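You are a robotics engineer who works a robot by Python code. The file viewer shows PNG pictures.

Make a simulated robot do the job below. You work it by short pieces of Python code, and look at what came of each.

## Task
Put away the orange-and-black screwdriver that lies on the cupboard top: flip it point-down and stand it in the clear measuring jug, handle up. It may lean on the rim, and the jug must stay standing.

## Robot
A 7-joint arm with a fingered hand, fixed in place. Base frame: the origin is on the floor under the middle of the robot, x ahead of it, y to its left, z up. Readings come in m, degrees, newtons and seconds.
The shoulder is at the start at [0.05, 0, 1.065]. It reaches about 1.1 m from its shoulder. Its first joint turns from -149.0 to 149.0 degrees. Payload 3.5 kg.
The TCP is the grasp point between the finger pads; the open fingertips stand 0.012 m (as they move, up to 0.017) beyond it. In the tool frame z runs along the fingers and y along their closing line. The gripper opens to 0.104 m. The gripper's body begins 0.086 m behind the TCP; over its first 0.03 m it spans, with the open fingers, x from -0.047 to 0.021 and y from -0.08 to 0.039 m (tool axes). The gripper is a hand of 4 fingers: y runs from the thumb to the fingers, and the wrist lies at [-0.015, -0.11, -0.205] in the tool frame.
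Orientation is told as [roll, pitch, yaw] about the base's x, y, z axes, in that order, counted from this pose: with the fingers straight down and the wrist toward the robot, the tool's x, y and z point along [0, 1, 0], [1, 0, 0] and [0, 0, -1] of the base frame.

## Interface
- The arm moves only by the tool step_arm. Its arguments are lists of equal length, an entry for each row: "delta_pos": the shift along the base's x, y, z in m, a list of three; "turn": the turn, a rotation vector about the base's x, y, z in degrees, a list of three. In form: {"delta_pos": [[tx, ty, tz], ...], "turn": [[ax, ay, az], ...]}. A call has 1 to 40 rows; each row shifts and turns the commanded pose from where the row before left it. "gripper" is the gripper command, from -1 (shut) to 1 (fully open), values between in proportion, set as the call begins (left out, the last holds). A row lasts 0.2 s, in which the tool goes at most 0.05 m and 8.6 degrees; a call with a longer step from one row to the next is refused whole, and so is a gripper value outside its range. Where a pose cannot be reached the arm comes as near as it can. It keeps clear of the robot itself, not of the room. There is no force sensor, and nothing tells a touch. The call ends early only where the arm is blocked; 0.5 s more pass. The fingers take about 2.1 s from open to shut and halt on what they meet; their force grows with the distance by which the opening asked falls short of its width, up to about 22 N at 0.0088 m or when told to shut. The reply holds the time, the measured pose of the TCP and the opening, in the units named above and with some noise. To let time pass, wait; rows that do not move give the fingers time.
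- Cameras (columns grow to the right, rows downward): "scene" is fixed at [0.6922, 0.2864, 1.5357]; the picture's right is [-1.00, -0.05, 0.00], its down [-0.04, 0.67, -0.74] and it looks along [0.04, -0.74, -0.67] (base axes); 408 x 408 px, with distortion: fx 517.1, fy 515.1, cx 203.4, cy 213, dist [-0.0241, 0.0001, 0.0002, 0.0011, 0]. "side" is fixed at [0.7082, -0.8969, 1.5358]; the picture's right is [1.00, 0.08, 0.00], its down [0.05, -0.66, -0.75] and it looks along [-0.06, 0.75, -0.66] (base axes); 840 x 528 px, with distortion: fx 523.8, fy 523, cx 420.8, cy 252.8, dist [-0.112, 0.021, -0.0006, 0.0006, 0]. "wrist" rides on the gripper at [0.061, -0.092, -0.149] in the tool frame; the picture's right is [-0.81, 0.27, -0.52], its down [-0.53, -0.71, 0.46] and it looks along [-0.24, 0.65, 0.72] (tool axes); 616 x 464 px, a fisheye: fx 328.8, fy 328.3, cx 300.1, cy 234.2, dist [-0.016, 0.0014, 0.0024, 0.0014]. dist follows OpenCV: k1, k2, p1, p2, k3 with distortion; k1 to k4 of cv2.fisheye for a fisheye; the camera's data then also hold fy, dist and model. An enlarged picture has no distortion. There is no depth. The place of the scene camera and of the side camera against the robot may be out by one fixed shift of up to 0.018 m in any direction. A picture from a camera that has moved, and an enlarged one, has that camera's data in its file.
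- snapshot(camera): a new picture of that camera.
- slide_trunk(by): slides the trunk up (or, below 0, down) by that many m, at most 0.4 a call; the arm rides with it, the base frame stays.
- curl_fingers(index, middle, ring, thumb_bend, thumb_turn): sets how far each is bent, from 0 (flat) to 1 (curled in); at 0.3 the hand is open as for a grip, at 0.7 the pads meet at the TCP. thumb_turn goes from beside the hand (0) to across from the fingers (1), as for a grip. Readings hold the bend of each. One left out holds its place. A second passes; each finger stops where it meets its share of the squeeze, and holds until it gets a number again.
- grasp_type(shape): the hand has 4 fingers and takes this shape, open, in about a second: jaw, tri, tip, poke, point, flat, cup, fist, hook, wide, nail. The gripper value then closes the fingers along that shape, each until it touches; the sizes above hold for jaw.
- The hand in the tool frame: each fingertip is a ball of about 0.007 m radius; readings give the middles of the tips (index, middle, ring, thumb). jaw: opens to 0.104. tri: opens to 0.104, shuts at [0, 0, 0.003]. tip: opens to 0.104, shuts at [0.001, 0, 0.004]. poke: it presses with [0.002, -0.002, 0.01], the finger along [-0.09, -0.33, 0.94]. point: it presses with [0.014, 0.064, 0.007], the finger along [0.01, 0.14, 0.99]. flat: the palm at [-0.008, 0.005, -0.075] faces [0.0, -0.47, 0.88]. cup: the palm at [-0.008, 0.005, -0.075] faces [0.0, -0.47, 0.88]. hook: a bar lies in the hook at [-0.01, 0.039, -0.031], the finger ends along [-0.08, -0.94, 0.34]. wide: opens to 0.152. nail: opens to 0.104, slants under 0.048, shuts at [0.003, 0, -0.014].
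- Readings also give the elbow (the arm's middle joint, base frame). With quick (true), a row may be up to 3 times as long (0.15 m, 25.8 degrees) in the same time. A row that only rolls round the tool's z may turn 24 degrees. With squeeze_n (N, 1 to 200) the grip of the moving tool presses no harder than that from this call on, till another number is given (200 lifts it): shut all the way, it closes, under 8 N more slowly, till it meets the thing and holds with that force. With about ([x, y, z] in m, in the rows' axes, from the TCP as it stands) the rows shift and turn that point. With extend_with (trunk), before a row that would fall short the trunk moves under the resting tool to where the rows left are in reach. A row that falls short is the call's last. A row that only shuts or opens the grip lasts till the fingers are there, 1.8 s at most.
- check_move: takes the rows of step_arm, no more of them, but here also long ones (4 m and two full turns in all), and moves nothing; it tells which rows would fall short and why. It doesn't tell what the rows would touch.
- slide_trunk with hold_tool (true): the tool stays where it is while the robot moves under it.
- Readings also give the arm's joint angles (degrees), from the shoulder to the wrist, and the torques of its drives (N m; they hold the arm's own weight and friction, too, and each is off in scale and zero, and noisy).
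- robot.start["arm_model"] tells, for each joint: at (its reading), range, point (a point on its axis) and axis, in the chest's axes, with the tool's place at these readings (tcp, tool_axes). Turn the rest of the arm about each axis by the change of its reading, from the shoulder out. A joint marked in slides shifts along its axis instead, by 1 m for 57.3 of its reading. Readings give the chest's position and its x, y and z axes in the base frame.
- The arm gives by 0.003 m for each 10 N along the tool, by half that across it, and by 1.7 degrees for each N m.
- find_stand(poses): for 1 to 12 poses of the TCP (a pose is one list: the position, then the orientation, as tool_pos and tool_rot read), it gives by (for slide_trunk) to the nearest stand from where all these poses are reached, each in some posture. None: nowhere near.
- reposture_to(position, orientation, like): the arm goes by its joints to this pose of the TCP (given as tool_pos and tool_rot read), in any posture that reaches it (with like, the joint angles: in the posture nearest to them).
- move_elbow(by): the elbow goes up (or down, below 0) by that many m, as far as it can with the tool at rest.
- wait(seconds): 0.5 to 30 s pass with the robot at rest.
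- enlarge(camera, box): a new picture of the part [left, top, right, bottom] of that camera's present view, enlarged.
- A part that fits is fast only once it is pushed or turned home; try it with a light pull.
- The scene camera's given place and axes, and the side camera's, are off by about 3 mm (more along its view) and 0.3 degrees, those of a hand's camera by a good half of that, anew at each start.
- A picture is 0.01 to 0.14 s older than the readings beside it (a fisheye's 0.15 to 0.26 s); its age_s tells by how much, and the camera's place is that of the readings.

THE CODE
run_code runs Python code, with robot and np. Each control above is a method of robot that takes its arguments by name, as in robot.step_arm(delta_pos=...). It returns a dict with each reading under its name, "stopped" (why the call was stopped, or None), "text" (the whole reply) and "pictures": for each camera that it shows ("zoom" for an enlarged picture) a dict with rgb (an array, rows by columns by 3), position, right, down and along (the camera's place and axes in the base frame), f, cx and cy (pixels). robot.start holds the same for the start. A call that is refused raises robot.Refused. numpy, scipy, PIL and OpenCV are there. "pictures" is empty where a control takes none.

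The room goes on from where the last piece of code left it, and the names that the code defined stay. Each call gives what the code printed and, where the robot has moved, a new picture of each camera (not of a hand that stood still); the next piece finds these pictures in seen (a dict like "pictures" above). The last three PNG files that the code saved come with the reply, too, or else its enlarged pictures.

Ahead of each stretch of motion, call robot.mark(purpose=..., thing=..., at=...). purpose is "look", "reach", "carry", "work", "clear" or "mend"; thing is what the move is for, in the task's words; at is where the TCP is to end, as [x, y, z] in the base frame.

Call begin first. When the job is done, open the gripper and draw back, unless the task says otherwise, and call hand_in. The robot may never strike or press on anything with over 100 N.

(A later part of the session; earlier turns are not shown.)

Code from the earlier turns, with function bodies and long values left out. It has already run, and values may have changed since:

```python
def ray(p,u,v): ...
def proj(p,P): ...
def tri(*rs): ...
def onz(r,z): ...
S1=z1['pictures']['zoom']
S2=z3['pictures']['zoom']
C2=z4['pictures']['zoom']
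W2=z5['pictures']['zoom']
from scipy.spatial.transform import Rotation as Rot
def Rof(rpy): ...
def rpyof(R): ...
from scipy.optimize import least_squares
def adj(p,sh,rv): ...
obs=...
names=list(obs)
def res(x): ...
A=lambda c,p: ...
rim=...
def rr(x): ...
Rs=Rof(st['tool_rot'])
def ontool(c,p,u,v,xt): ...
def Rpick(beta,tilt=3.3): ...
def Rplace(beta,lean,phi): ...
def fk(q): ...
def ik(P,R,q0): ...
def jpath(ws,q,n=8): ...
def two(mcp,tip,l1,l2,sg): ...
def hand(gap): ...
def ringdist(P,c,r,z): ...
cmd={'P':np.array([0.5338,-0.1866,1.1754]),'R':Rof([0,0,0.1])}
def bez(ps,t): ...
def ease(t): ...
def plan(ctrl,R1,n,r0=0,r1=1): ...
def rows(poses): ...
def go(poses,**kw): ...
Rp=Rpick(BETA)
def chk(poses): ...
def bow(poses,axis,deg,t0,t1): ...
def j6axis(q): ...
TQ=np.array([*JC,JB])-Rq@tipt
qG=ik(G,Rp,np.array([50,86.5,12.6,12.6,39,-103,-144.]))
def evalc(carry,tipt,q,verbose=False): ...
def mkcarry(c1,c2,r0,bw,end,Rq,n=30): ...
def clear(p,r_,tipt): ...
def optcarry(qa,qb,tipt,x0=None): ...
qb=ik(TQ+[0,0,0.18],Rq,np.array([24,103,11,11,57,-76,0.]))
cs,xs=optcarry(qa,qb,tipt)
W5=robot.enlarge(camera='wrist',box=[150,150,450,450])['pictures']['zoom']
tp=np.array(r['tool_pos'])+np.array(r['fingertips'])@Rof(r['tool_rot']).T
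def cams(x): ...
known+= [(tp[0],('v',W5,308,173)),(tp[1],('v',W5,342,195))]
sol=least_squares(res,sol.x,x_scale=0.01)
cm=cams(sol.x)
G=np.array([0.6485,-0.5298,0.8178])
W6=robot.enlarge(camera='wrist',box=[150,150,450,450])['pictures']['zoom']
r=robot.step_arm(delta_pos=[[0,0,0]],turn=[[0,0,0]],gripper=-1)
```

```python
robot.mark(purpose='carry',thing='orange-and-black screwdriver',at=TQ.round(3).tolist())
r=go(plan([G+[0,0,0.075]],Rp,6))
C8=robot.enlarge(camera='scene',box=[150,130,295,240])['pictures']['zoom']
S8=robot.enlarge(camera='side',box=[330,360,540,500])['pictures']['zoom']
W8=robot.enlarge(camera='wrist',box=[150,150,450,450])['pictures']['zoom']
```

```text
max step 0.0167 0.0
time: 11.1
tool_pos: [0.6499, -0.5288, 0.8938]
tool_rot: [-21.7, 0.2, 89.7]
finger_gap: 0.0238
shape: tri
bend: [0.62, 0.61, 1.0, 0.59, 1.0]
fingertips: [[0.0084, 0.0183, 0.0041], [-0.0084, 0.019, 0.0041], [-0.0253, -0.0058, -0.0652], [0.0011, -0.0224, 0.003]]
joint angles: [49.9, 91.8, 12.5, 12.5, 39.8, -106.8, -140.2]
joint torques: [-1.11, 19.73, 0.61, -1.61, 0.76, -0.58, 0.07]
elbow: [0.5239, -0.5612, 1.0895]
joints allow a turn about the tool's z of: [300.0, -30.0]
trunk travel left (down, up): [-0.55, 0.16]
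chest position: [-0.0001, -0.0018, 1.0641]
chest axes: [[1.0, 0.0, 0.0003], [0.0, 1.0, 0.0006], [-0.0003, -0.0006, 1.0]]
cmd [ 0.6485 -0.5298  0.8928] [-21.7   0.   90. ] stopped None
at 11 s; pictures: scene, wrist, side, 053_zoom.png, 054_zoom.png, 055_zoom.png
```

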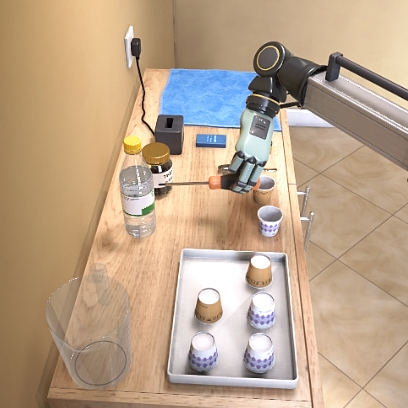

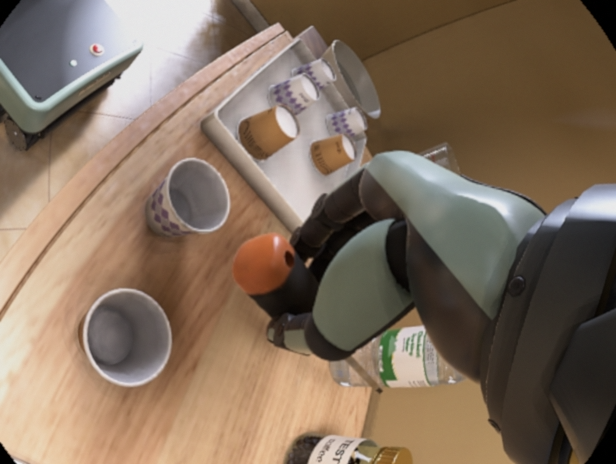

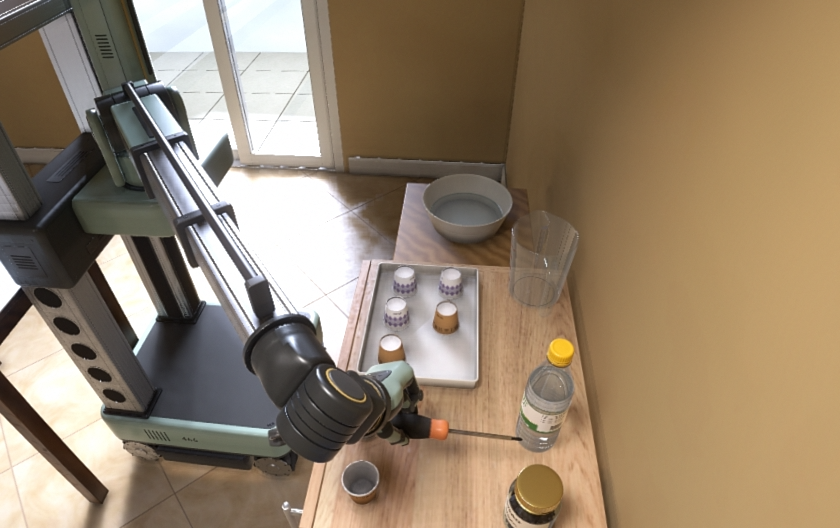

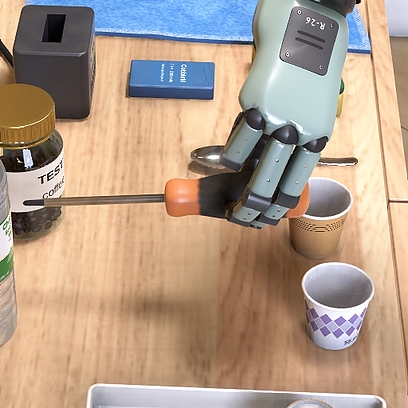

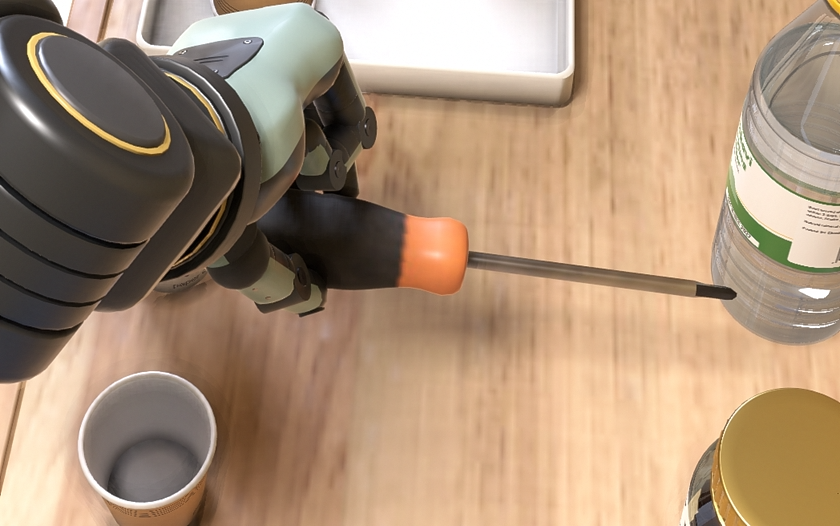

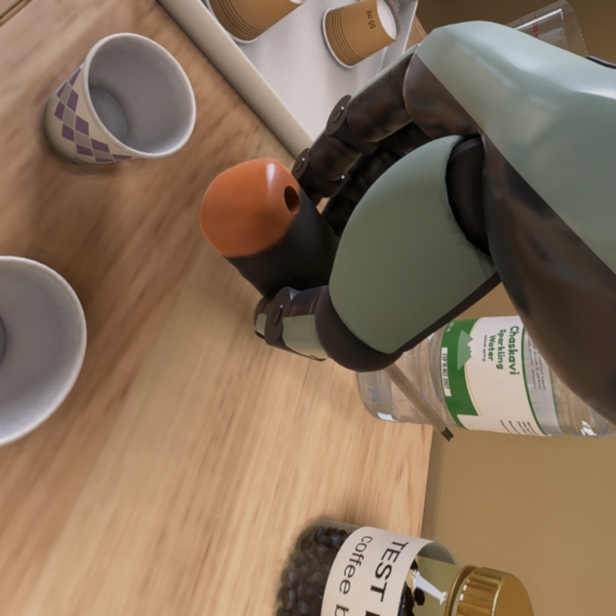

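```python
Tn=np.array(r['tool_pos']);Rn=Rof(r['tool_rot'])
tipw=tri(ray(A('s',S8),737,294),ray(A('c',C8),23,203));rootw=tri(ray(A('s',S8),468,260),ray(A('c',C8),165,198));print(tipw,rootw,proj(W8,tipw[0]))
tipt=Rn.T@(tipw[0]-Tn);roott=Rn.T@(rootw[0]-Tn);axt=(tipt-roott)/np.linalg.norm(tipt-roott)
beta=np.degrees(np.arctan2(-axt[0],axt[2]));print(tipt,roott,axt,beta)
JC=np.array([0.8635,-0.166]);JB=0.7995;JZ=0.9455
Rq=Rplace(beta,10,85);TQ=np.array([*JC,JB])-Rq@tipt;print(TQ)
qa=ik(cmd['P'],cmd['R'],qG);qb=ik(TQ+[0,0,0.19],Rq,qb)
cs,xs=optcarry(qa,qb,tipt,xs)
n=26;carry=[fk(bez(cs,0.55*(3*t*t-2*t**3)+0.45*t)) for t in np.linspace(0,1,n+1)[1:]]
print(evalc(carry,tipt,qa,True));rows(carry)
print(chk(carry+[(TQ,Rq)]))
```

```text
(array([ 0.8092, -0.5317,  0.8767]), [0.0001, 0.0001]) (array([ 0.7073, -0.5314,  0.8863]), [0.0001, 0.0001]) [[448.80235479 441.11298561]]
[-0.1416976  -0.00200617  0.07480024] [-0.05056808 -0.00227323  0.02820412] [-0.89035718  0.00260922  0.45525519] 62.91854517155621
[ 0.86774388 -0.14051041  0.95764418]
[ 0.648 -0.528  0.903] tip [ 0.808 -0.534  0.891] [  51.   92.   12.   12.   42. -106. -140.] 0.031 0.037 0.269
[ 0.647 -0.526  0.915] tip [ 0.807 -0.538  0.909] [  51.   93.   12.   12.   44. -105. -139.] 0.035 0.034 0.272
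[ 0.646 -0.522  0.928] tip [ 0.805 -0.541  0.926] [  51.   93.   12.   12.   46. -103. -137.] 0.039 0.036 0.276
[ 0.645 -0.515  0.941] tip [ 0.802 -0.545  0.941] [  52.   94.   11.   11.   48. -101. -133.] 0.044 0.044 0.28
[ 0.643 -0.507  0.955] tip [ 0.798 -0.549  0.954] [  52.   95.   11.   11.   49.  -99. -129.] 0.049 0.054 0.283
[ 0.643 -0.495  0.968] tip [ 0.793 -0.551  0.964] [  51.   96.   10.   10.   50.  -97. -123.] 0.054 0.063 0.283
[ 0.642 -0.481  0.98 ] tip [ 0.786 -0.551  0.97 ] [  51.   97.   10.   10.   51.  -94. -116.] 0.058 0.07 0.279
[ 0.644 -0.464  0.992] tip [ 0.779 -0.548  0.973] [  50.   98.    9.    9.   51.  -92. -108.] 0.06 0.076 0.271
[ 0.646 -0.446  1.002] tip [ 0.771 -0.542  0.974] [  49.   99.    9.    9.   51.  -89. -100.] 0.061 0.081 0.259
[ 0.651 -0.425  1.013] tip [ 0.764 -0.531  0.972] [ 48. 100.   9.   9.  51. -87. -91.] 0.06 0.088 0.244
[ 0.658 -0.404  1.023] tip [ 0.758 -0.516  0.969] [ 46. 101.   8.   8.  51. -85. -82.] 0.058 0.097 0.228
[ 0.666 -0.382  1.033] tip [ 0.755 -0.498  0.966] [ 45. 101.   8.   8.  50. -84. -73.] 0.056 0.109 0.211
[ 0.678 -0.36   1.043] tip [ 0.755 -0.476  0.963] [ 43. 102.   8.   8.  50. -83. -65.] 0.055 0.125 0.194
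[ 0.691 -0.338  1.054] tip [ 0.758 -0.451  0.961] [ 41. 103.   8.   8.  50. -82. -57.] 0.056 0.143 0.175
[ 0.706 -0.317  1.064] tip [ 0.763 -0.425  0.961] [ 39. 103.   8.   8.  50. -81. -50.] 0.063 0.164 0.156
[ 0.722 -0.296  1.074] tip [ 0.772 -0.398  0.961] [ 37. 104.   8.   8.  50. -81. -43.] 0.075 0.187 0.134
[ 0.739 -0.275  1.084] tip [ 0.782 -0.37   0.963] [ 35. 104.   9.   9.  50. -81. -37.] 0.091 0.211 0.111
[ 0.756 -0.256  1.094] tip [ 0.793 -0.343  0.965] [ 33. 104.   9.   9.  50. -81. -32.] 0.111 0.236 0.087
[ 0.774 -0.237  1.104] tip [ 0.805 -0.316  0.968] [ 32. 105.   9.   9.  51. -81. -27.] 0.133 0.261 0.062
[ 0.791 -0.219  1.113] tip [ 0.817 -0.29   0.971] [ 30. 105.  10.  10.  52. -81. -23.] 0.157 0.287 0.04
[ 0.807 -0.202  1.121] tip [ 0.828 -0.265  0.975] [ 29. 105.  10.  10.  52. -80. -18.] 0.181 0.312 0.03
[ 0.823 -0.186  1.128] tip [ 0.838 -0.242  0.978] [ 27. 105.  10.  10.  53. -80. -14.] 0.204 0.336 0.033
[ 0.837 -0.172  1.134] tip [ 0.846 -0.219  0.982] [ 26. 105.  11.  11.  54. -79. -10.] 0.226 0.359 0.037
[ 0.849 -0.16   1.14 ] tip [ 0.854 -0.199  0.985] [ 25. 105.  11.  11.  54. -78.  -6.] 0.247 0.38 0.04
[ 0.859 -0.149  1.144] tip [ 0.859 -0.181  0.987] [ 24. 105.  11.  11.  55. -77.  -2.] 0.265 0.398 0.042
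[ 0.868 -0.141  1.148] tip [ 0.864 -0.166  0.989] [ 24. 104.  11.  11.  55. -76.   1.] 0.28 0.414 0.044
[-87.194   0.044   0.03    0.034]
max step 0.0284 7.59
every row is in reach
at 11 s; pictures: scene, wrist, side
```

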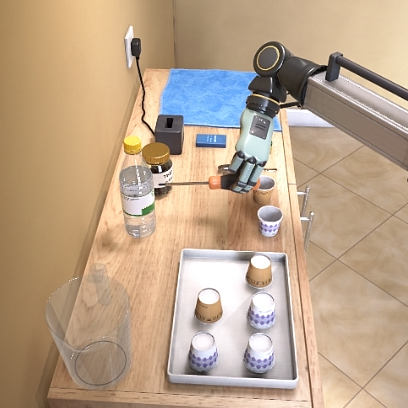

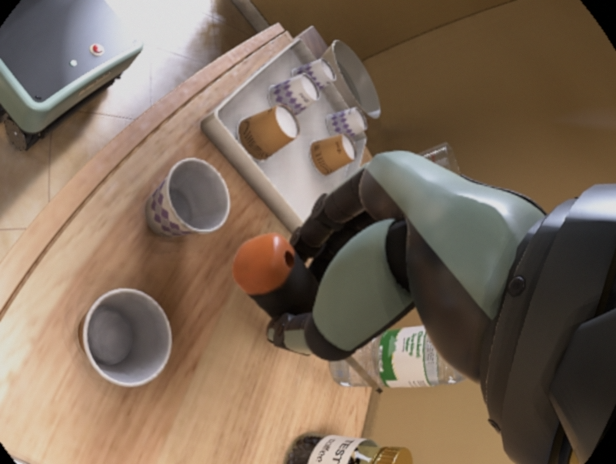

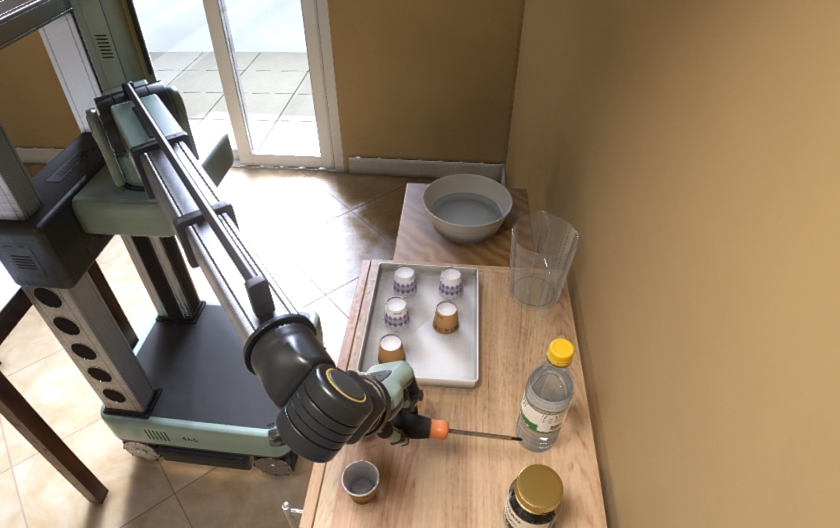

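```python
robot.mark(purpose='carry',thing='orange-and-black screwdriver',at=TQ.round(3).tolist())
r=go(carry)
C9=robot.enlarge(camera='scene',box=[0,160,230,400])['pictures']['zoom']
S9=robot.enlarge(camera='side',box=[470,90,660,320])['pictures']['zoom']
W9=robot.enlarge(camera='wrist',box=[200,200,464,464])['pictures']['zoom']
```

```text
max step 0.0284 7.59
time: 16.8
tool_pos: [0.8676, -0.1395, 1.1488]
tool_rot: [52.7, 0.0, -5.0]
finger_gap: 0.0235
shape: tri
bend: [0.62, 0.61, 1.0, 0.59, 1.0]
fingertips: [[0.0084, 0.0183, 0.0041], [-0.0084, 0.019, 0.0041], [-0.0253, -0.0058, -0.0652], [0.0011, -0.0224, 0.003]]
joint angles: [23.5, 104.6, 10.9, 10.9, 54.7, -76.5, 0.8]
joint torques: [-1.27, 18.14, 6.16, 2.8, 0.93, 0.07, 0.07]
elbow: [0.6554, -0.2604, 1.2364]
joints allow a turn about the tool's z of: [80.0, -60.0]
trunk travel left (down, up): [-0.55, 0.16]
chest position: [-0.0002, 0.0002, 1.0643]
chest axes: [[1.0, 0.0, 0.0001], [0.0, 1.0, 0.0], [-0.0001, 0.0, 1.0]]
cmd [ 0.8677 -0.1405  1.1476] [52.9 -0.  -5. ] stopped None
at 17 s; pictures: scene, wrist, side, 060_zoom.png, 061_zoom.png, 062_zoom.png
```

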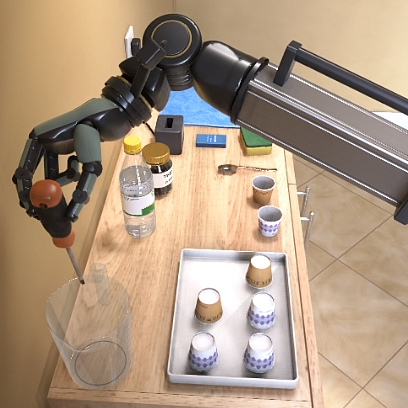

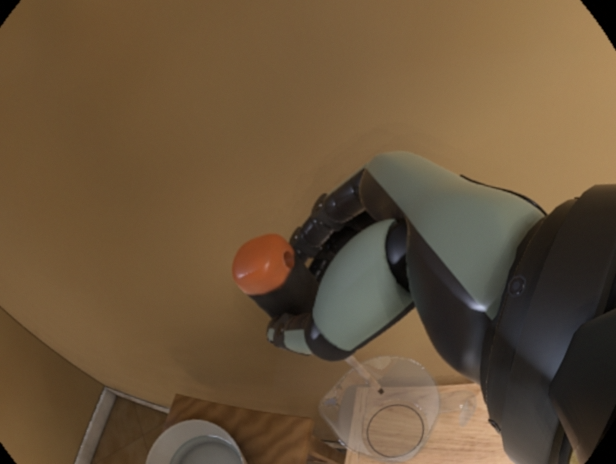

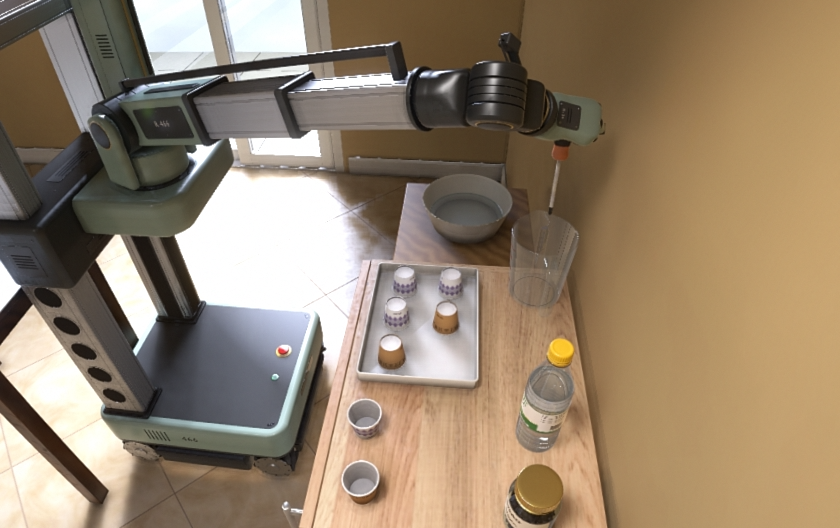

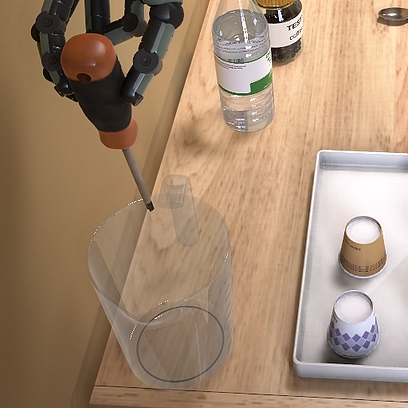

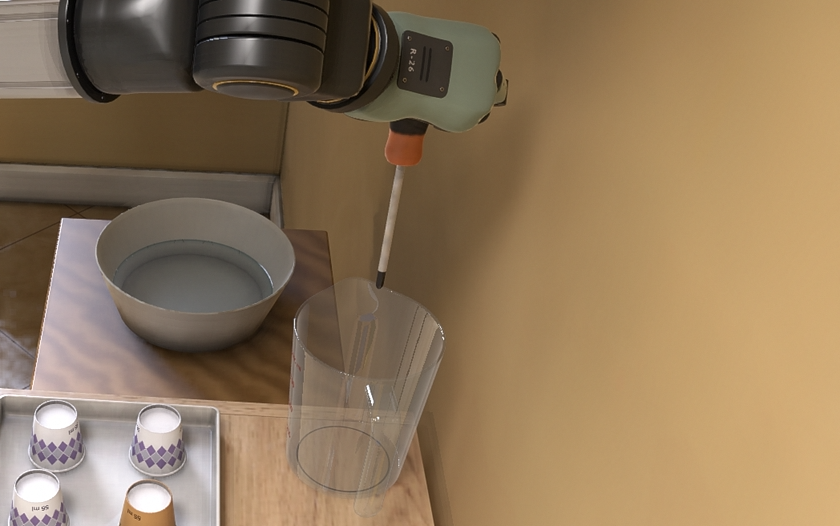

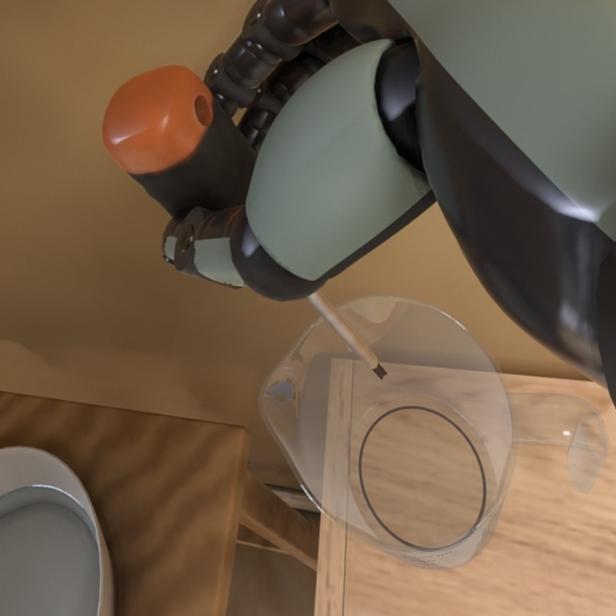

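```python
Tn=np.array(r['tool_pos']);Rn=Rof(r['tool_rot']);M=Rn@Rs.T
W9a=adj(W9,M@sol.x[15:18],M@sol.x[18:21])
tipw=tri(ray(A('s',S9),379,289),ray(A('c',C9),152,211),ray(W9a,384,378));print('tip',tipw,tri(ray(A('s',S9),379,289),ray(A('c',C9),152,211)))
tipt=Rn.T@(tipw[0]-Tn);print(tipt)
ringobs=[(A('s',S2),[(304,395),(478,412),(380,342),(404,465),(325,358),(460,375)]),(A('c',C2),[(149,308),(291,295),(228,240),(212,365)]),(A('w',W2),[(133,420),(314,465),(200,359),(248,526)]),(W9a,[(360,468),(485,490),(412,407),(432,548)])]
def circ(ob,x0):
    def f(x):
        o_=[]
        for p,l in ob:
            for u,v in l:
                o,d=ray(p,u,v);P=o+d*(x[2]-o[2])/d[2];o_.append(np.hypot(*(P[:2]-x[:2]))-x[3])
        return o_
    s=least_squares(f,x0);return s.x.round(4),np.abs(s.fun).max().round(4)
print('floor ring',circ(ringobs,[.864,-.166,.8,.04]))
rimobs=[(A(c,p),l) for c,(p,l) in rim.items()]+[(W9a,[(385,296),(465,331),(500,385),(513,450),(490,515),(430,546),(360,533)])]
print('rim',circ(rimobs,[.864,-.166,.945,.06]))
zt=robot.enlarge(camera='scene',box=[40,260,150,400])
```

```text
tip (array([ 0.8625, -0.1687,  0.9884]), [0.0008, 0.0007, 0.0014]) (array([ 0.8632, -0.1688,  0.9886]), [0.0001, 0.0001])
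[-0.14549083 -0.00253565  0.07370752]
floor ring (array([ 0.8632, -0.1664,  0.8001,  0.0403]), np.float64(0.0019))
rim (array([ 0.8625, -0.1652,  0.9445,  0.0591]), np.float64(0.0028))
at 17 s; pictures: 064_zoom.png
```

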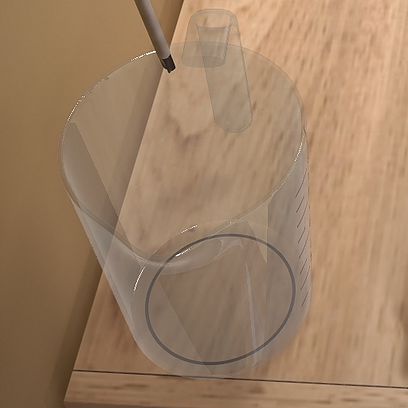

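```python
JC=np.array([0.863,-0.166]);JZ=0.9448
for dl in(0,1.5,3,4.5):
    for dy in(0,0.004):
        Rf=Rot.from_rotvec(-dl*Rn[:,1],degrees=True).as_matrix()@Rn
        Tf=np.array([JC[0]-0.001,JC[1]+dy,0.802])-Rf@tipt;o=[]
        for gap in(0.028,0.046,0.06):
            H=hand(gap);H[:,2]-=np.clip((H[:,2]+0.011)/0.02,0,1)*0.004;P=Tf+H[:,:3]@Rf.T;o.append((ringdist(P,JC,.0595,JZ)-H[:,3]).min())
        a=Rf@(np.array([0,-0.0023,0.0023])-tipt);a/=np.linalg.norm(a);tp=Tf+Rf@tipt;h=tp+a*(JZ-tp[2])/a[2]
        print(dl,dy,Tf.round(4),'lean',np.degrees(np.arccos(a[2])).round(1),a.round(3),'fingers-rim',np.round(o,4),'handle-rim',round(.0585-np.hypot(*(h[:2]-JC))-.017,4))
```

```text
0 0 [ 0.8671 -0.1368  0.9624] lean 11.2 [0.018 0.193 0.981] fingers-rim [0.0157 0.0119 0.007 ] handle-rim 0.0134
0 0.004 [ 0.8671 -0.1328  0.9624] lean 11.2 [0.018 0.193 0.981] fingers-rim [0.0149 0.0096 0.0052] handle-rim 0.0094
1.5 0 [ 0.8675 -0.1326  0.9616] lean 12.7 [0.021 0.218 0.976] fingers-rim [0.0143 0.0091 0.0046] handle-rim 0.0095
1.5 0.004 [ 0.8675 -0.1286  0.9616] lean 12.7 [0.021 0.218 0.976] fingers-rim [0.0115 0.0067 0.0027] handle-rim 0.0055
3 0 [ 0.8678 -0.1285  0.9606] lean 14.2 [0.023 0.244 0.97 ] fingers-rim [0.0111 0.0061 0.002 ] handle-rim 0.0056
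3 0.004 [ 0.8678 -0.1245  0.9606] lean 14.2 [0.023 0.244 0.97 ] fingers-rim [0.0081 0.0036 0.0002] handle-rim 0.0016
4.5 0 [ 0.8682 -0.1244  0.9596] lean 15.7 [0.025 0.269 0.963] fingers-rim [ 0.0077  0.003  -0.0007] handle-rim 0.0016
4.5 0.004 [ 0.8682 -0.1204  0.9596] lean 15.7 [0.025 0.269 0.963] fingers-rim [ 0.0046  0.0005 -0.002 ] handle-rim -0.0024
at 17 s; pictures: none, as the robot has not moved
```

```python
dR=Rot.from_rotvec(-2.0*Rn[:,1],degrees=True).as_matrix()
Tf=np.array([JC[0]-0.001,JC[1],0.802])-dR@Rn@tipt
Tc=Tf+(cmd['P']-Tn)*[1,1,0.5];Rc=dR@cmd['R']
robot.mark(purpose='carry',thing='orange-and-black screwdriver',at=Tf.round(3).tolist())
r=go(plan([cmd['P']+[0,0,-0.09],Tc+[0,-0.002,0.02],Tc],Rc,13,0.2,1))
C10=robot.enlarge(camera='scene',box=[15,255,155,400])['pictures']['zoom']
S10=robot.enlarge(camera='side',box=[480,170,620,320])['pictures']['zoom']
W10=robot.enlarge(camera='wrist',box=[200,200,464,464])['pictures']['zoom']
```

```text
max step 0.0229 0.26
time: 19.6
tool_pos: [0.8694, -0.1321, 0.9636]
tool_rot: [51.1, -0.1, -4.9]
finger_gap: 0.0235
shape: tri
bend: [0.61, 0.61, 1.0, 0.58, 1.0]
fingertips: [[0.0084, 0.0183, 0.0041], [-0.0084, 0.019, 0.0041], [-0.025, -0.0036, -0.0661], [0.0001, -0.0217, 0.0027]]
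joint angles: [22.7, 91.2, 10.1, 10.1, 56.8, -68.2, -10.9]
joint torques: [-0.61, 16.66, 0.23, -2.02, 0.62, -0.04, -0.14]
elbow: [0.653, -0.2531, 1.0799]
joints allow a turn about the tool's z of: [110.0, -60.0]
trunk travel left (down, up): [-0.55, 0.16]
chest position: [-0.0002, 0.0002, 1.0643]
chest axes: [[1.0, 0.0, 0.0001], [0.0, 1.0, 0.0], [-0.0001, 0.0, 1.0]]
cmd [ 0.8677 -0.1323  0.9607] [50.9 -0.  -5. ] stopped None
at 20 s; pictures: scene, wrist, side, 066_zoom.png, 067_zoom.png, 068_zoom.png
```

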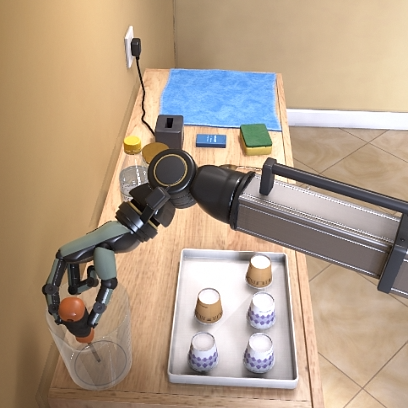

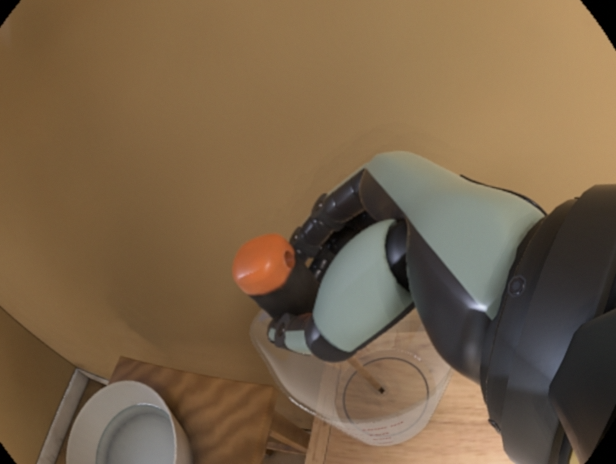

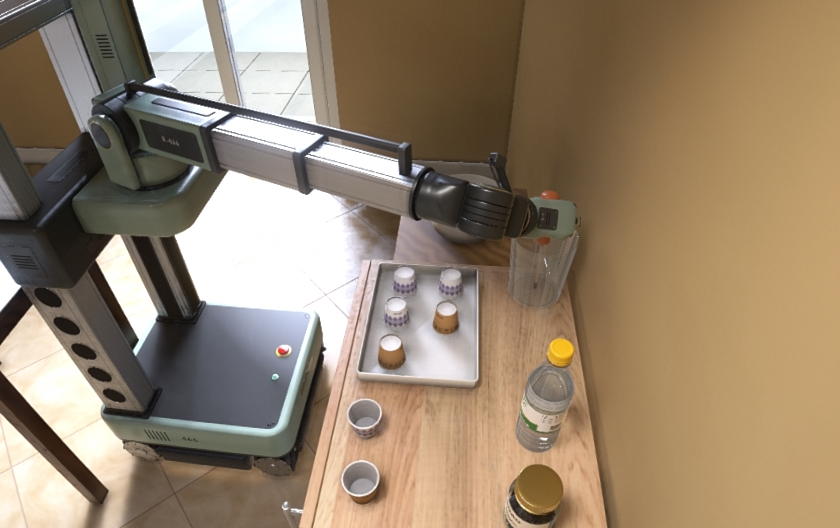

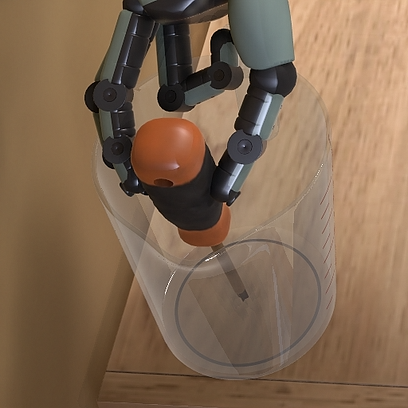

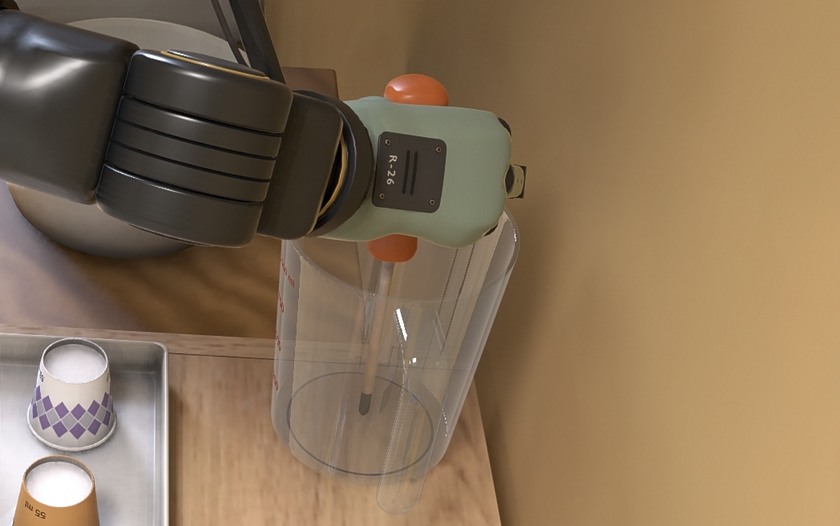

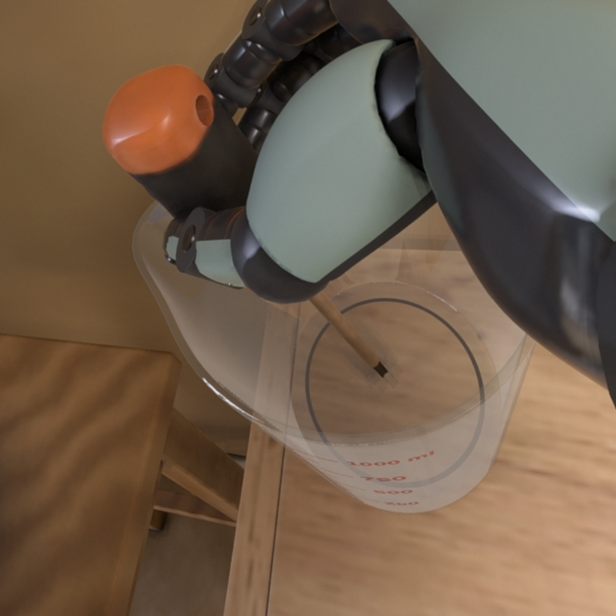

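```python
tw=tri(ray(A('s',S10),363,416),ray(A('c',C10),246,300));print('tip',tw)
if tw[0][2]<0.807:
    robot.mark(purpose='clear',thing='orange-and-black screwdriver',at=cmd['P'].round(3).tolist())
    r=robot.step_arm(delta_pos=[[0,0,0]],turn=[[0,0,0]],gripper=-0.12);print(r['text'])
    C11=robot.enlarge(camera='scene',box=[15,255,155,400])['pictures']['zoom']
    S11=robot.enlarge(camera='side',box=[480,170,620,320])['pictures']['zoom']
    W11=robot.enlarge(camera='wrist',box=[180,200,444,464])['pictures']['zoom']
```

```text
tip (array([ 0.8644, -0.1647,  0.8031]), [0.0003, 0.0003])
time: 21.1
tool_pos: [0.8687, -0.131, 0.9622]
tool_rot: [51.1, 0.0, -4.9]
finger_gap: 0.0453
shape: tri
bend: [0.52, 0.52, 0.95, 0.52, 1.0]
fingertips: [[0.0089, 0.0306, 0.0034], [-0.0088, 0.0303, 0.0039], [-0.0246, -0.007, -0.0569], [0.0001, -0.0305, 0.0027]]
joint angles: [22.7, 91.1, 10.1, 10.1, 56.8, -68.1, -11.0]
joint torques: [-0.53, 17.49, 0.41, -2.1, 0.83, -0.11, -0.08]
elbow: [0.649, -0.2535, 1.08]
joints allow a turn about the tool's z of: [110.0, -60.0]
trunk travel left (down, up): [-0.55, 0.16]
chest position: [-0.0002, 0.0002, 1.0643]
chest axes: [[1.0, 0.0, 0.0001], [0.0, 1.0, 0.0], [-0.0001, 0.0, 1.0]]
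at 21 s; pictures: scene, wrist, side, 071_zoom.png, 072_zoom.png, 073_zoom.png
```

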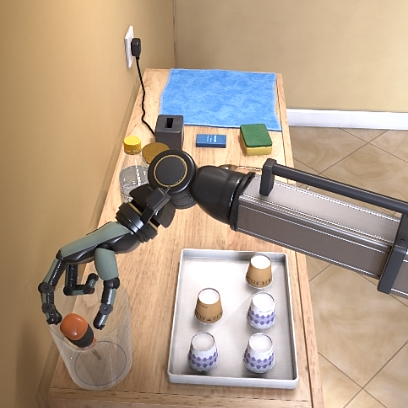

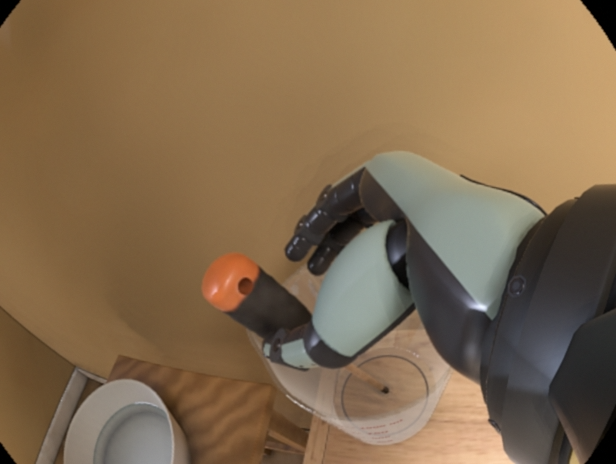

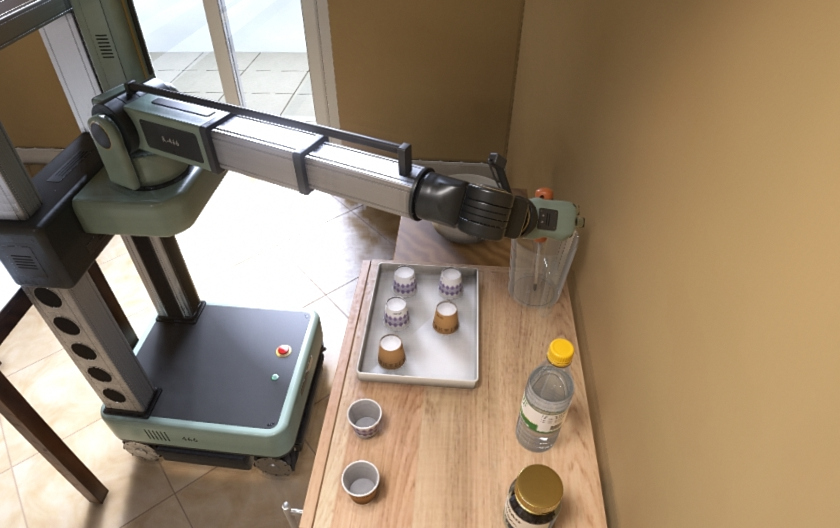

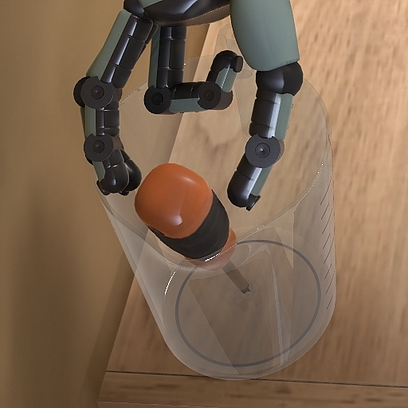

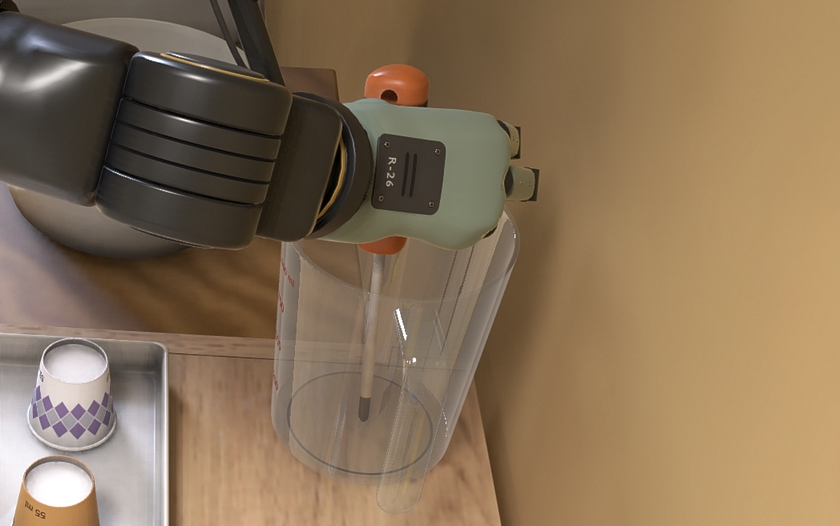

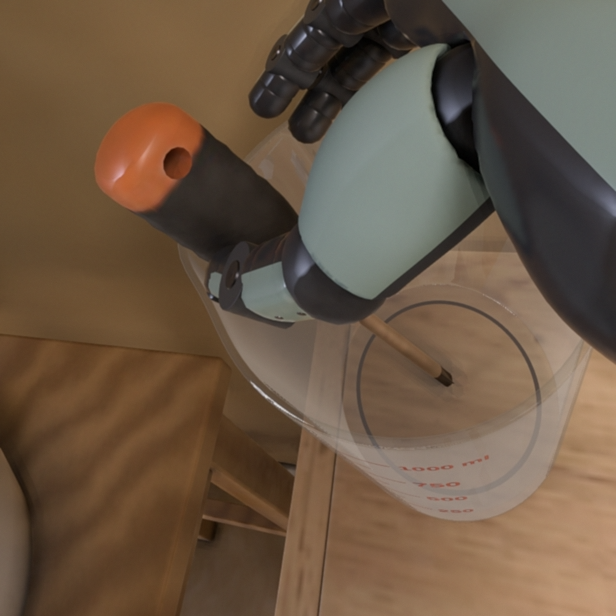

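```python
E=np.array([0.76,-0.235,1.12])
robot.mark(purpose='clear',thing='orange-and-black screwdriver',at=E.tolist())
P0=cmd['P'].copy()
back=plan([P0+[-0.003,-0.04,0.06],P0+[-0.03,-0.08,0.13],E],cmd['R'],11)
r=go(back[:4]);
if not r['stopped']: r=go(back[4:],gripper=1)
C12=robot.enlarge(camera='scene',box=[15,255,155,400])['pictures']['zoom']
S12=robot.enlarge(camera='side',box=[480,170,620,320])['pictures']['zoom']
```

```text
max step 0.025 0.0
time: 22.5
tool_pos: [0.8595, -0.171, 1.0195]
tool_rot: [51.1, 0.0, -4.9]
finger_gap: 0.0454
shape: tri
bend: [0.52, 0.52, 0.95, 0.52, 1.0]
fingertips: [[0.0089, 0.0306, 0.0034], [-0.0088, 0.0303, 0.0039], [-0.0255, -0.0071, -0.0554], [0.0001, -0.0305, 0.0027]]
joint angles: [25.7, 95.4, 10.4, 10.4, 56.2, -73.0, -8.9]
joint torques: [0.23, 17.94, 2.43, -0.2, 0.92, -0.18, -0.02]
elbow: [0.6418, -0.2852, 1.1288]
joints allow a turn about the tool's z of: [100.0, -60.0]
trunk travel left (down, up): [-0.55, 0.16]
chest position: [-0.0002, 0.0002, 1.0642]
chest axes: [[1.0, 0.0001, 0.0001], [-0.0001, 1.0, 0.0], [-0.0001, 0.0, 1.0]]
cmd [ 0.8568 -0.1697  1.019 ] [50.9 -0.  -5. ] stopped None
max step 0.0282 0.0
time: 24.4
tool_pos: [0.7605, -0.2362, 1.1206]
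tool_rot: [51.1, 0.0, -4.9]
finger_gap: 0.0969
shape: tri
bend: [0.31, 0.3, 0.95, 0.34, 0.98]
fingertips: [[0.0088, 0.0562, 0.0033], [-0.0092, 0.0587, 0.0039], [-0.0255, -0.0071, -0.0554], [0.0002, -0.0589, 0.0018]]
joint angles: [33.9, 103.8, 9.4, 9.4, 57.1, -84.3, -6.3]
joint torques: [-0.19, 16.6, 5.95, 2.45, 0.97, -0.12, -0.01]
elbow: [0.5566, -0.3399, 1.215]
joints allow a turn about the tool's z of: [90.0, -50.0]
trunk travel left (down, up): [-0.55, 0.16]
chest position: [-0.0004, 0.0, 1.0643]
chest axes: [[1.0, 0.0, 0.0003], [0.0, 1.0, 0.0002], [-0.0003, -0.0002, 1.0]]
cmd [ 0.76  -0.235  1.12 ] [50.9 -0.  -5. ] stopped None
at 25 s; pictures: scene, wrist, side, 077_zoom.png, 078_zoom.png
```

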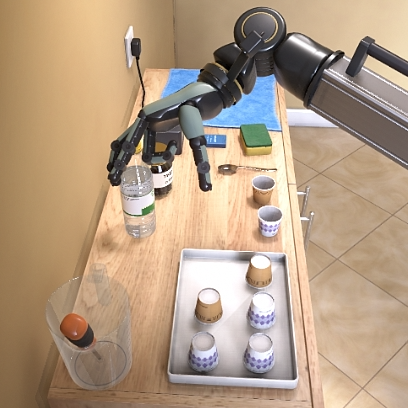

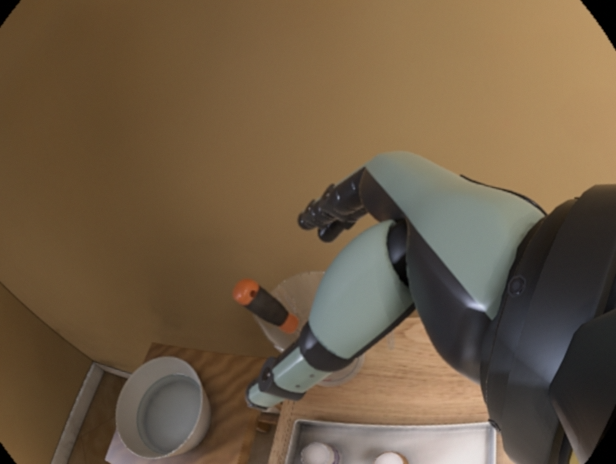

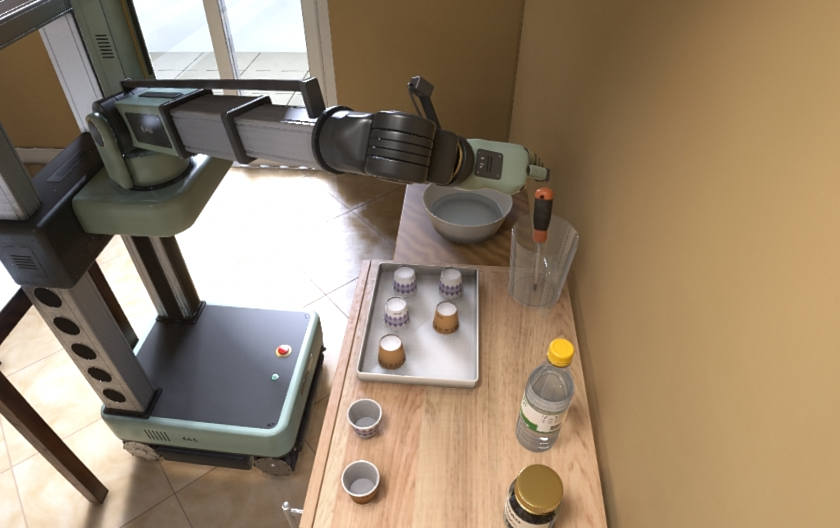

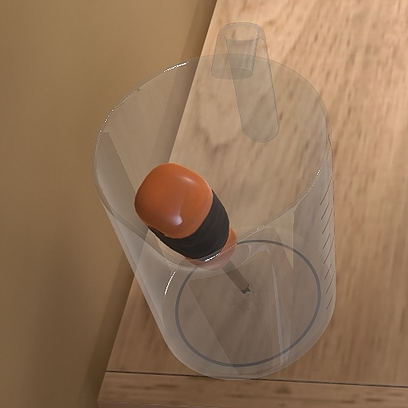

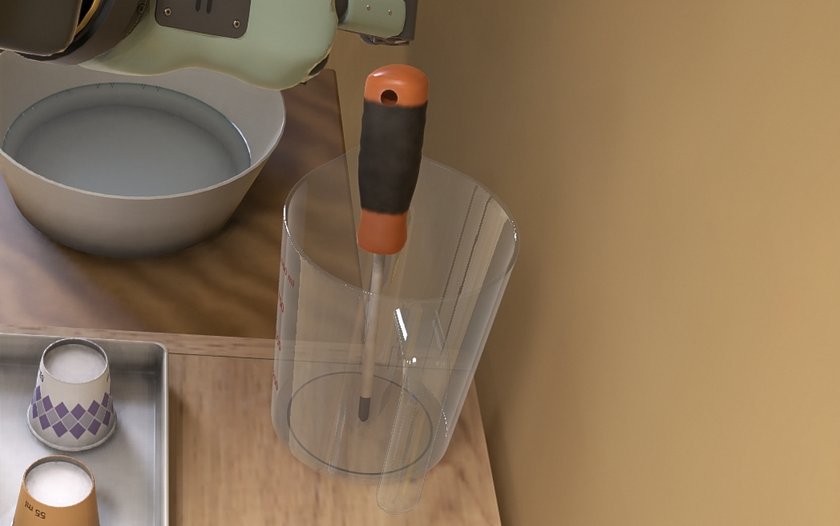

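Request:
hand_in()

```text
Handed in.
```

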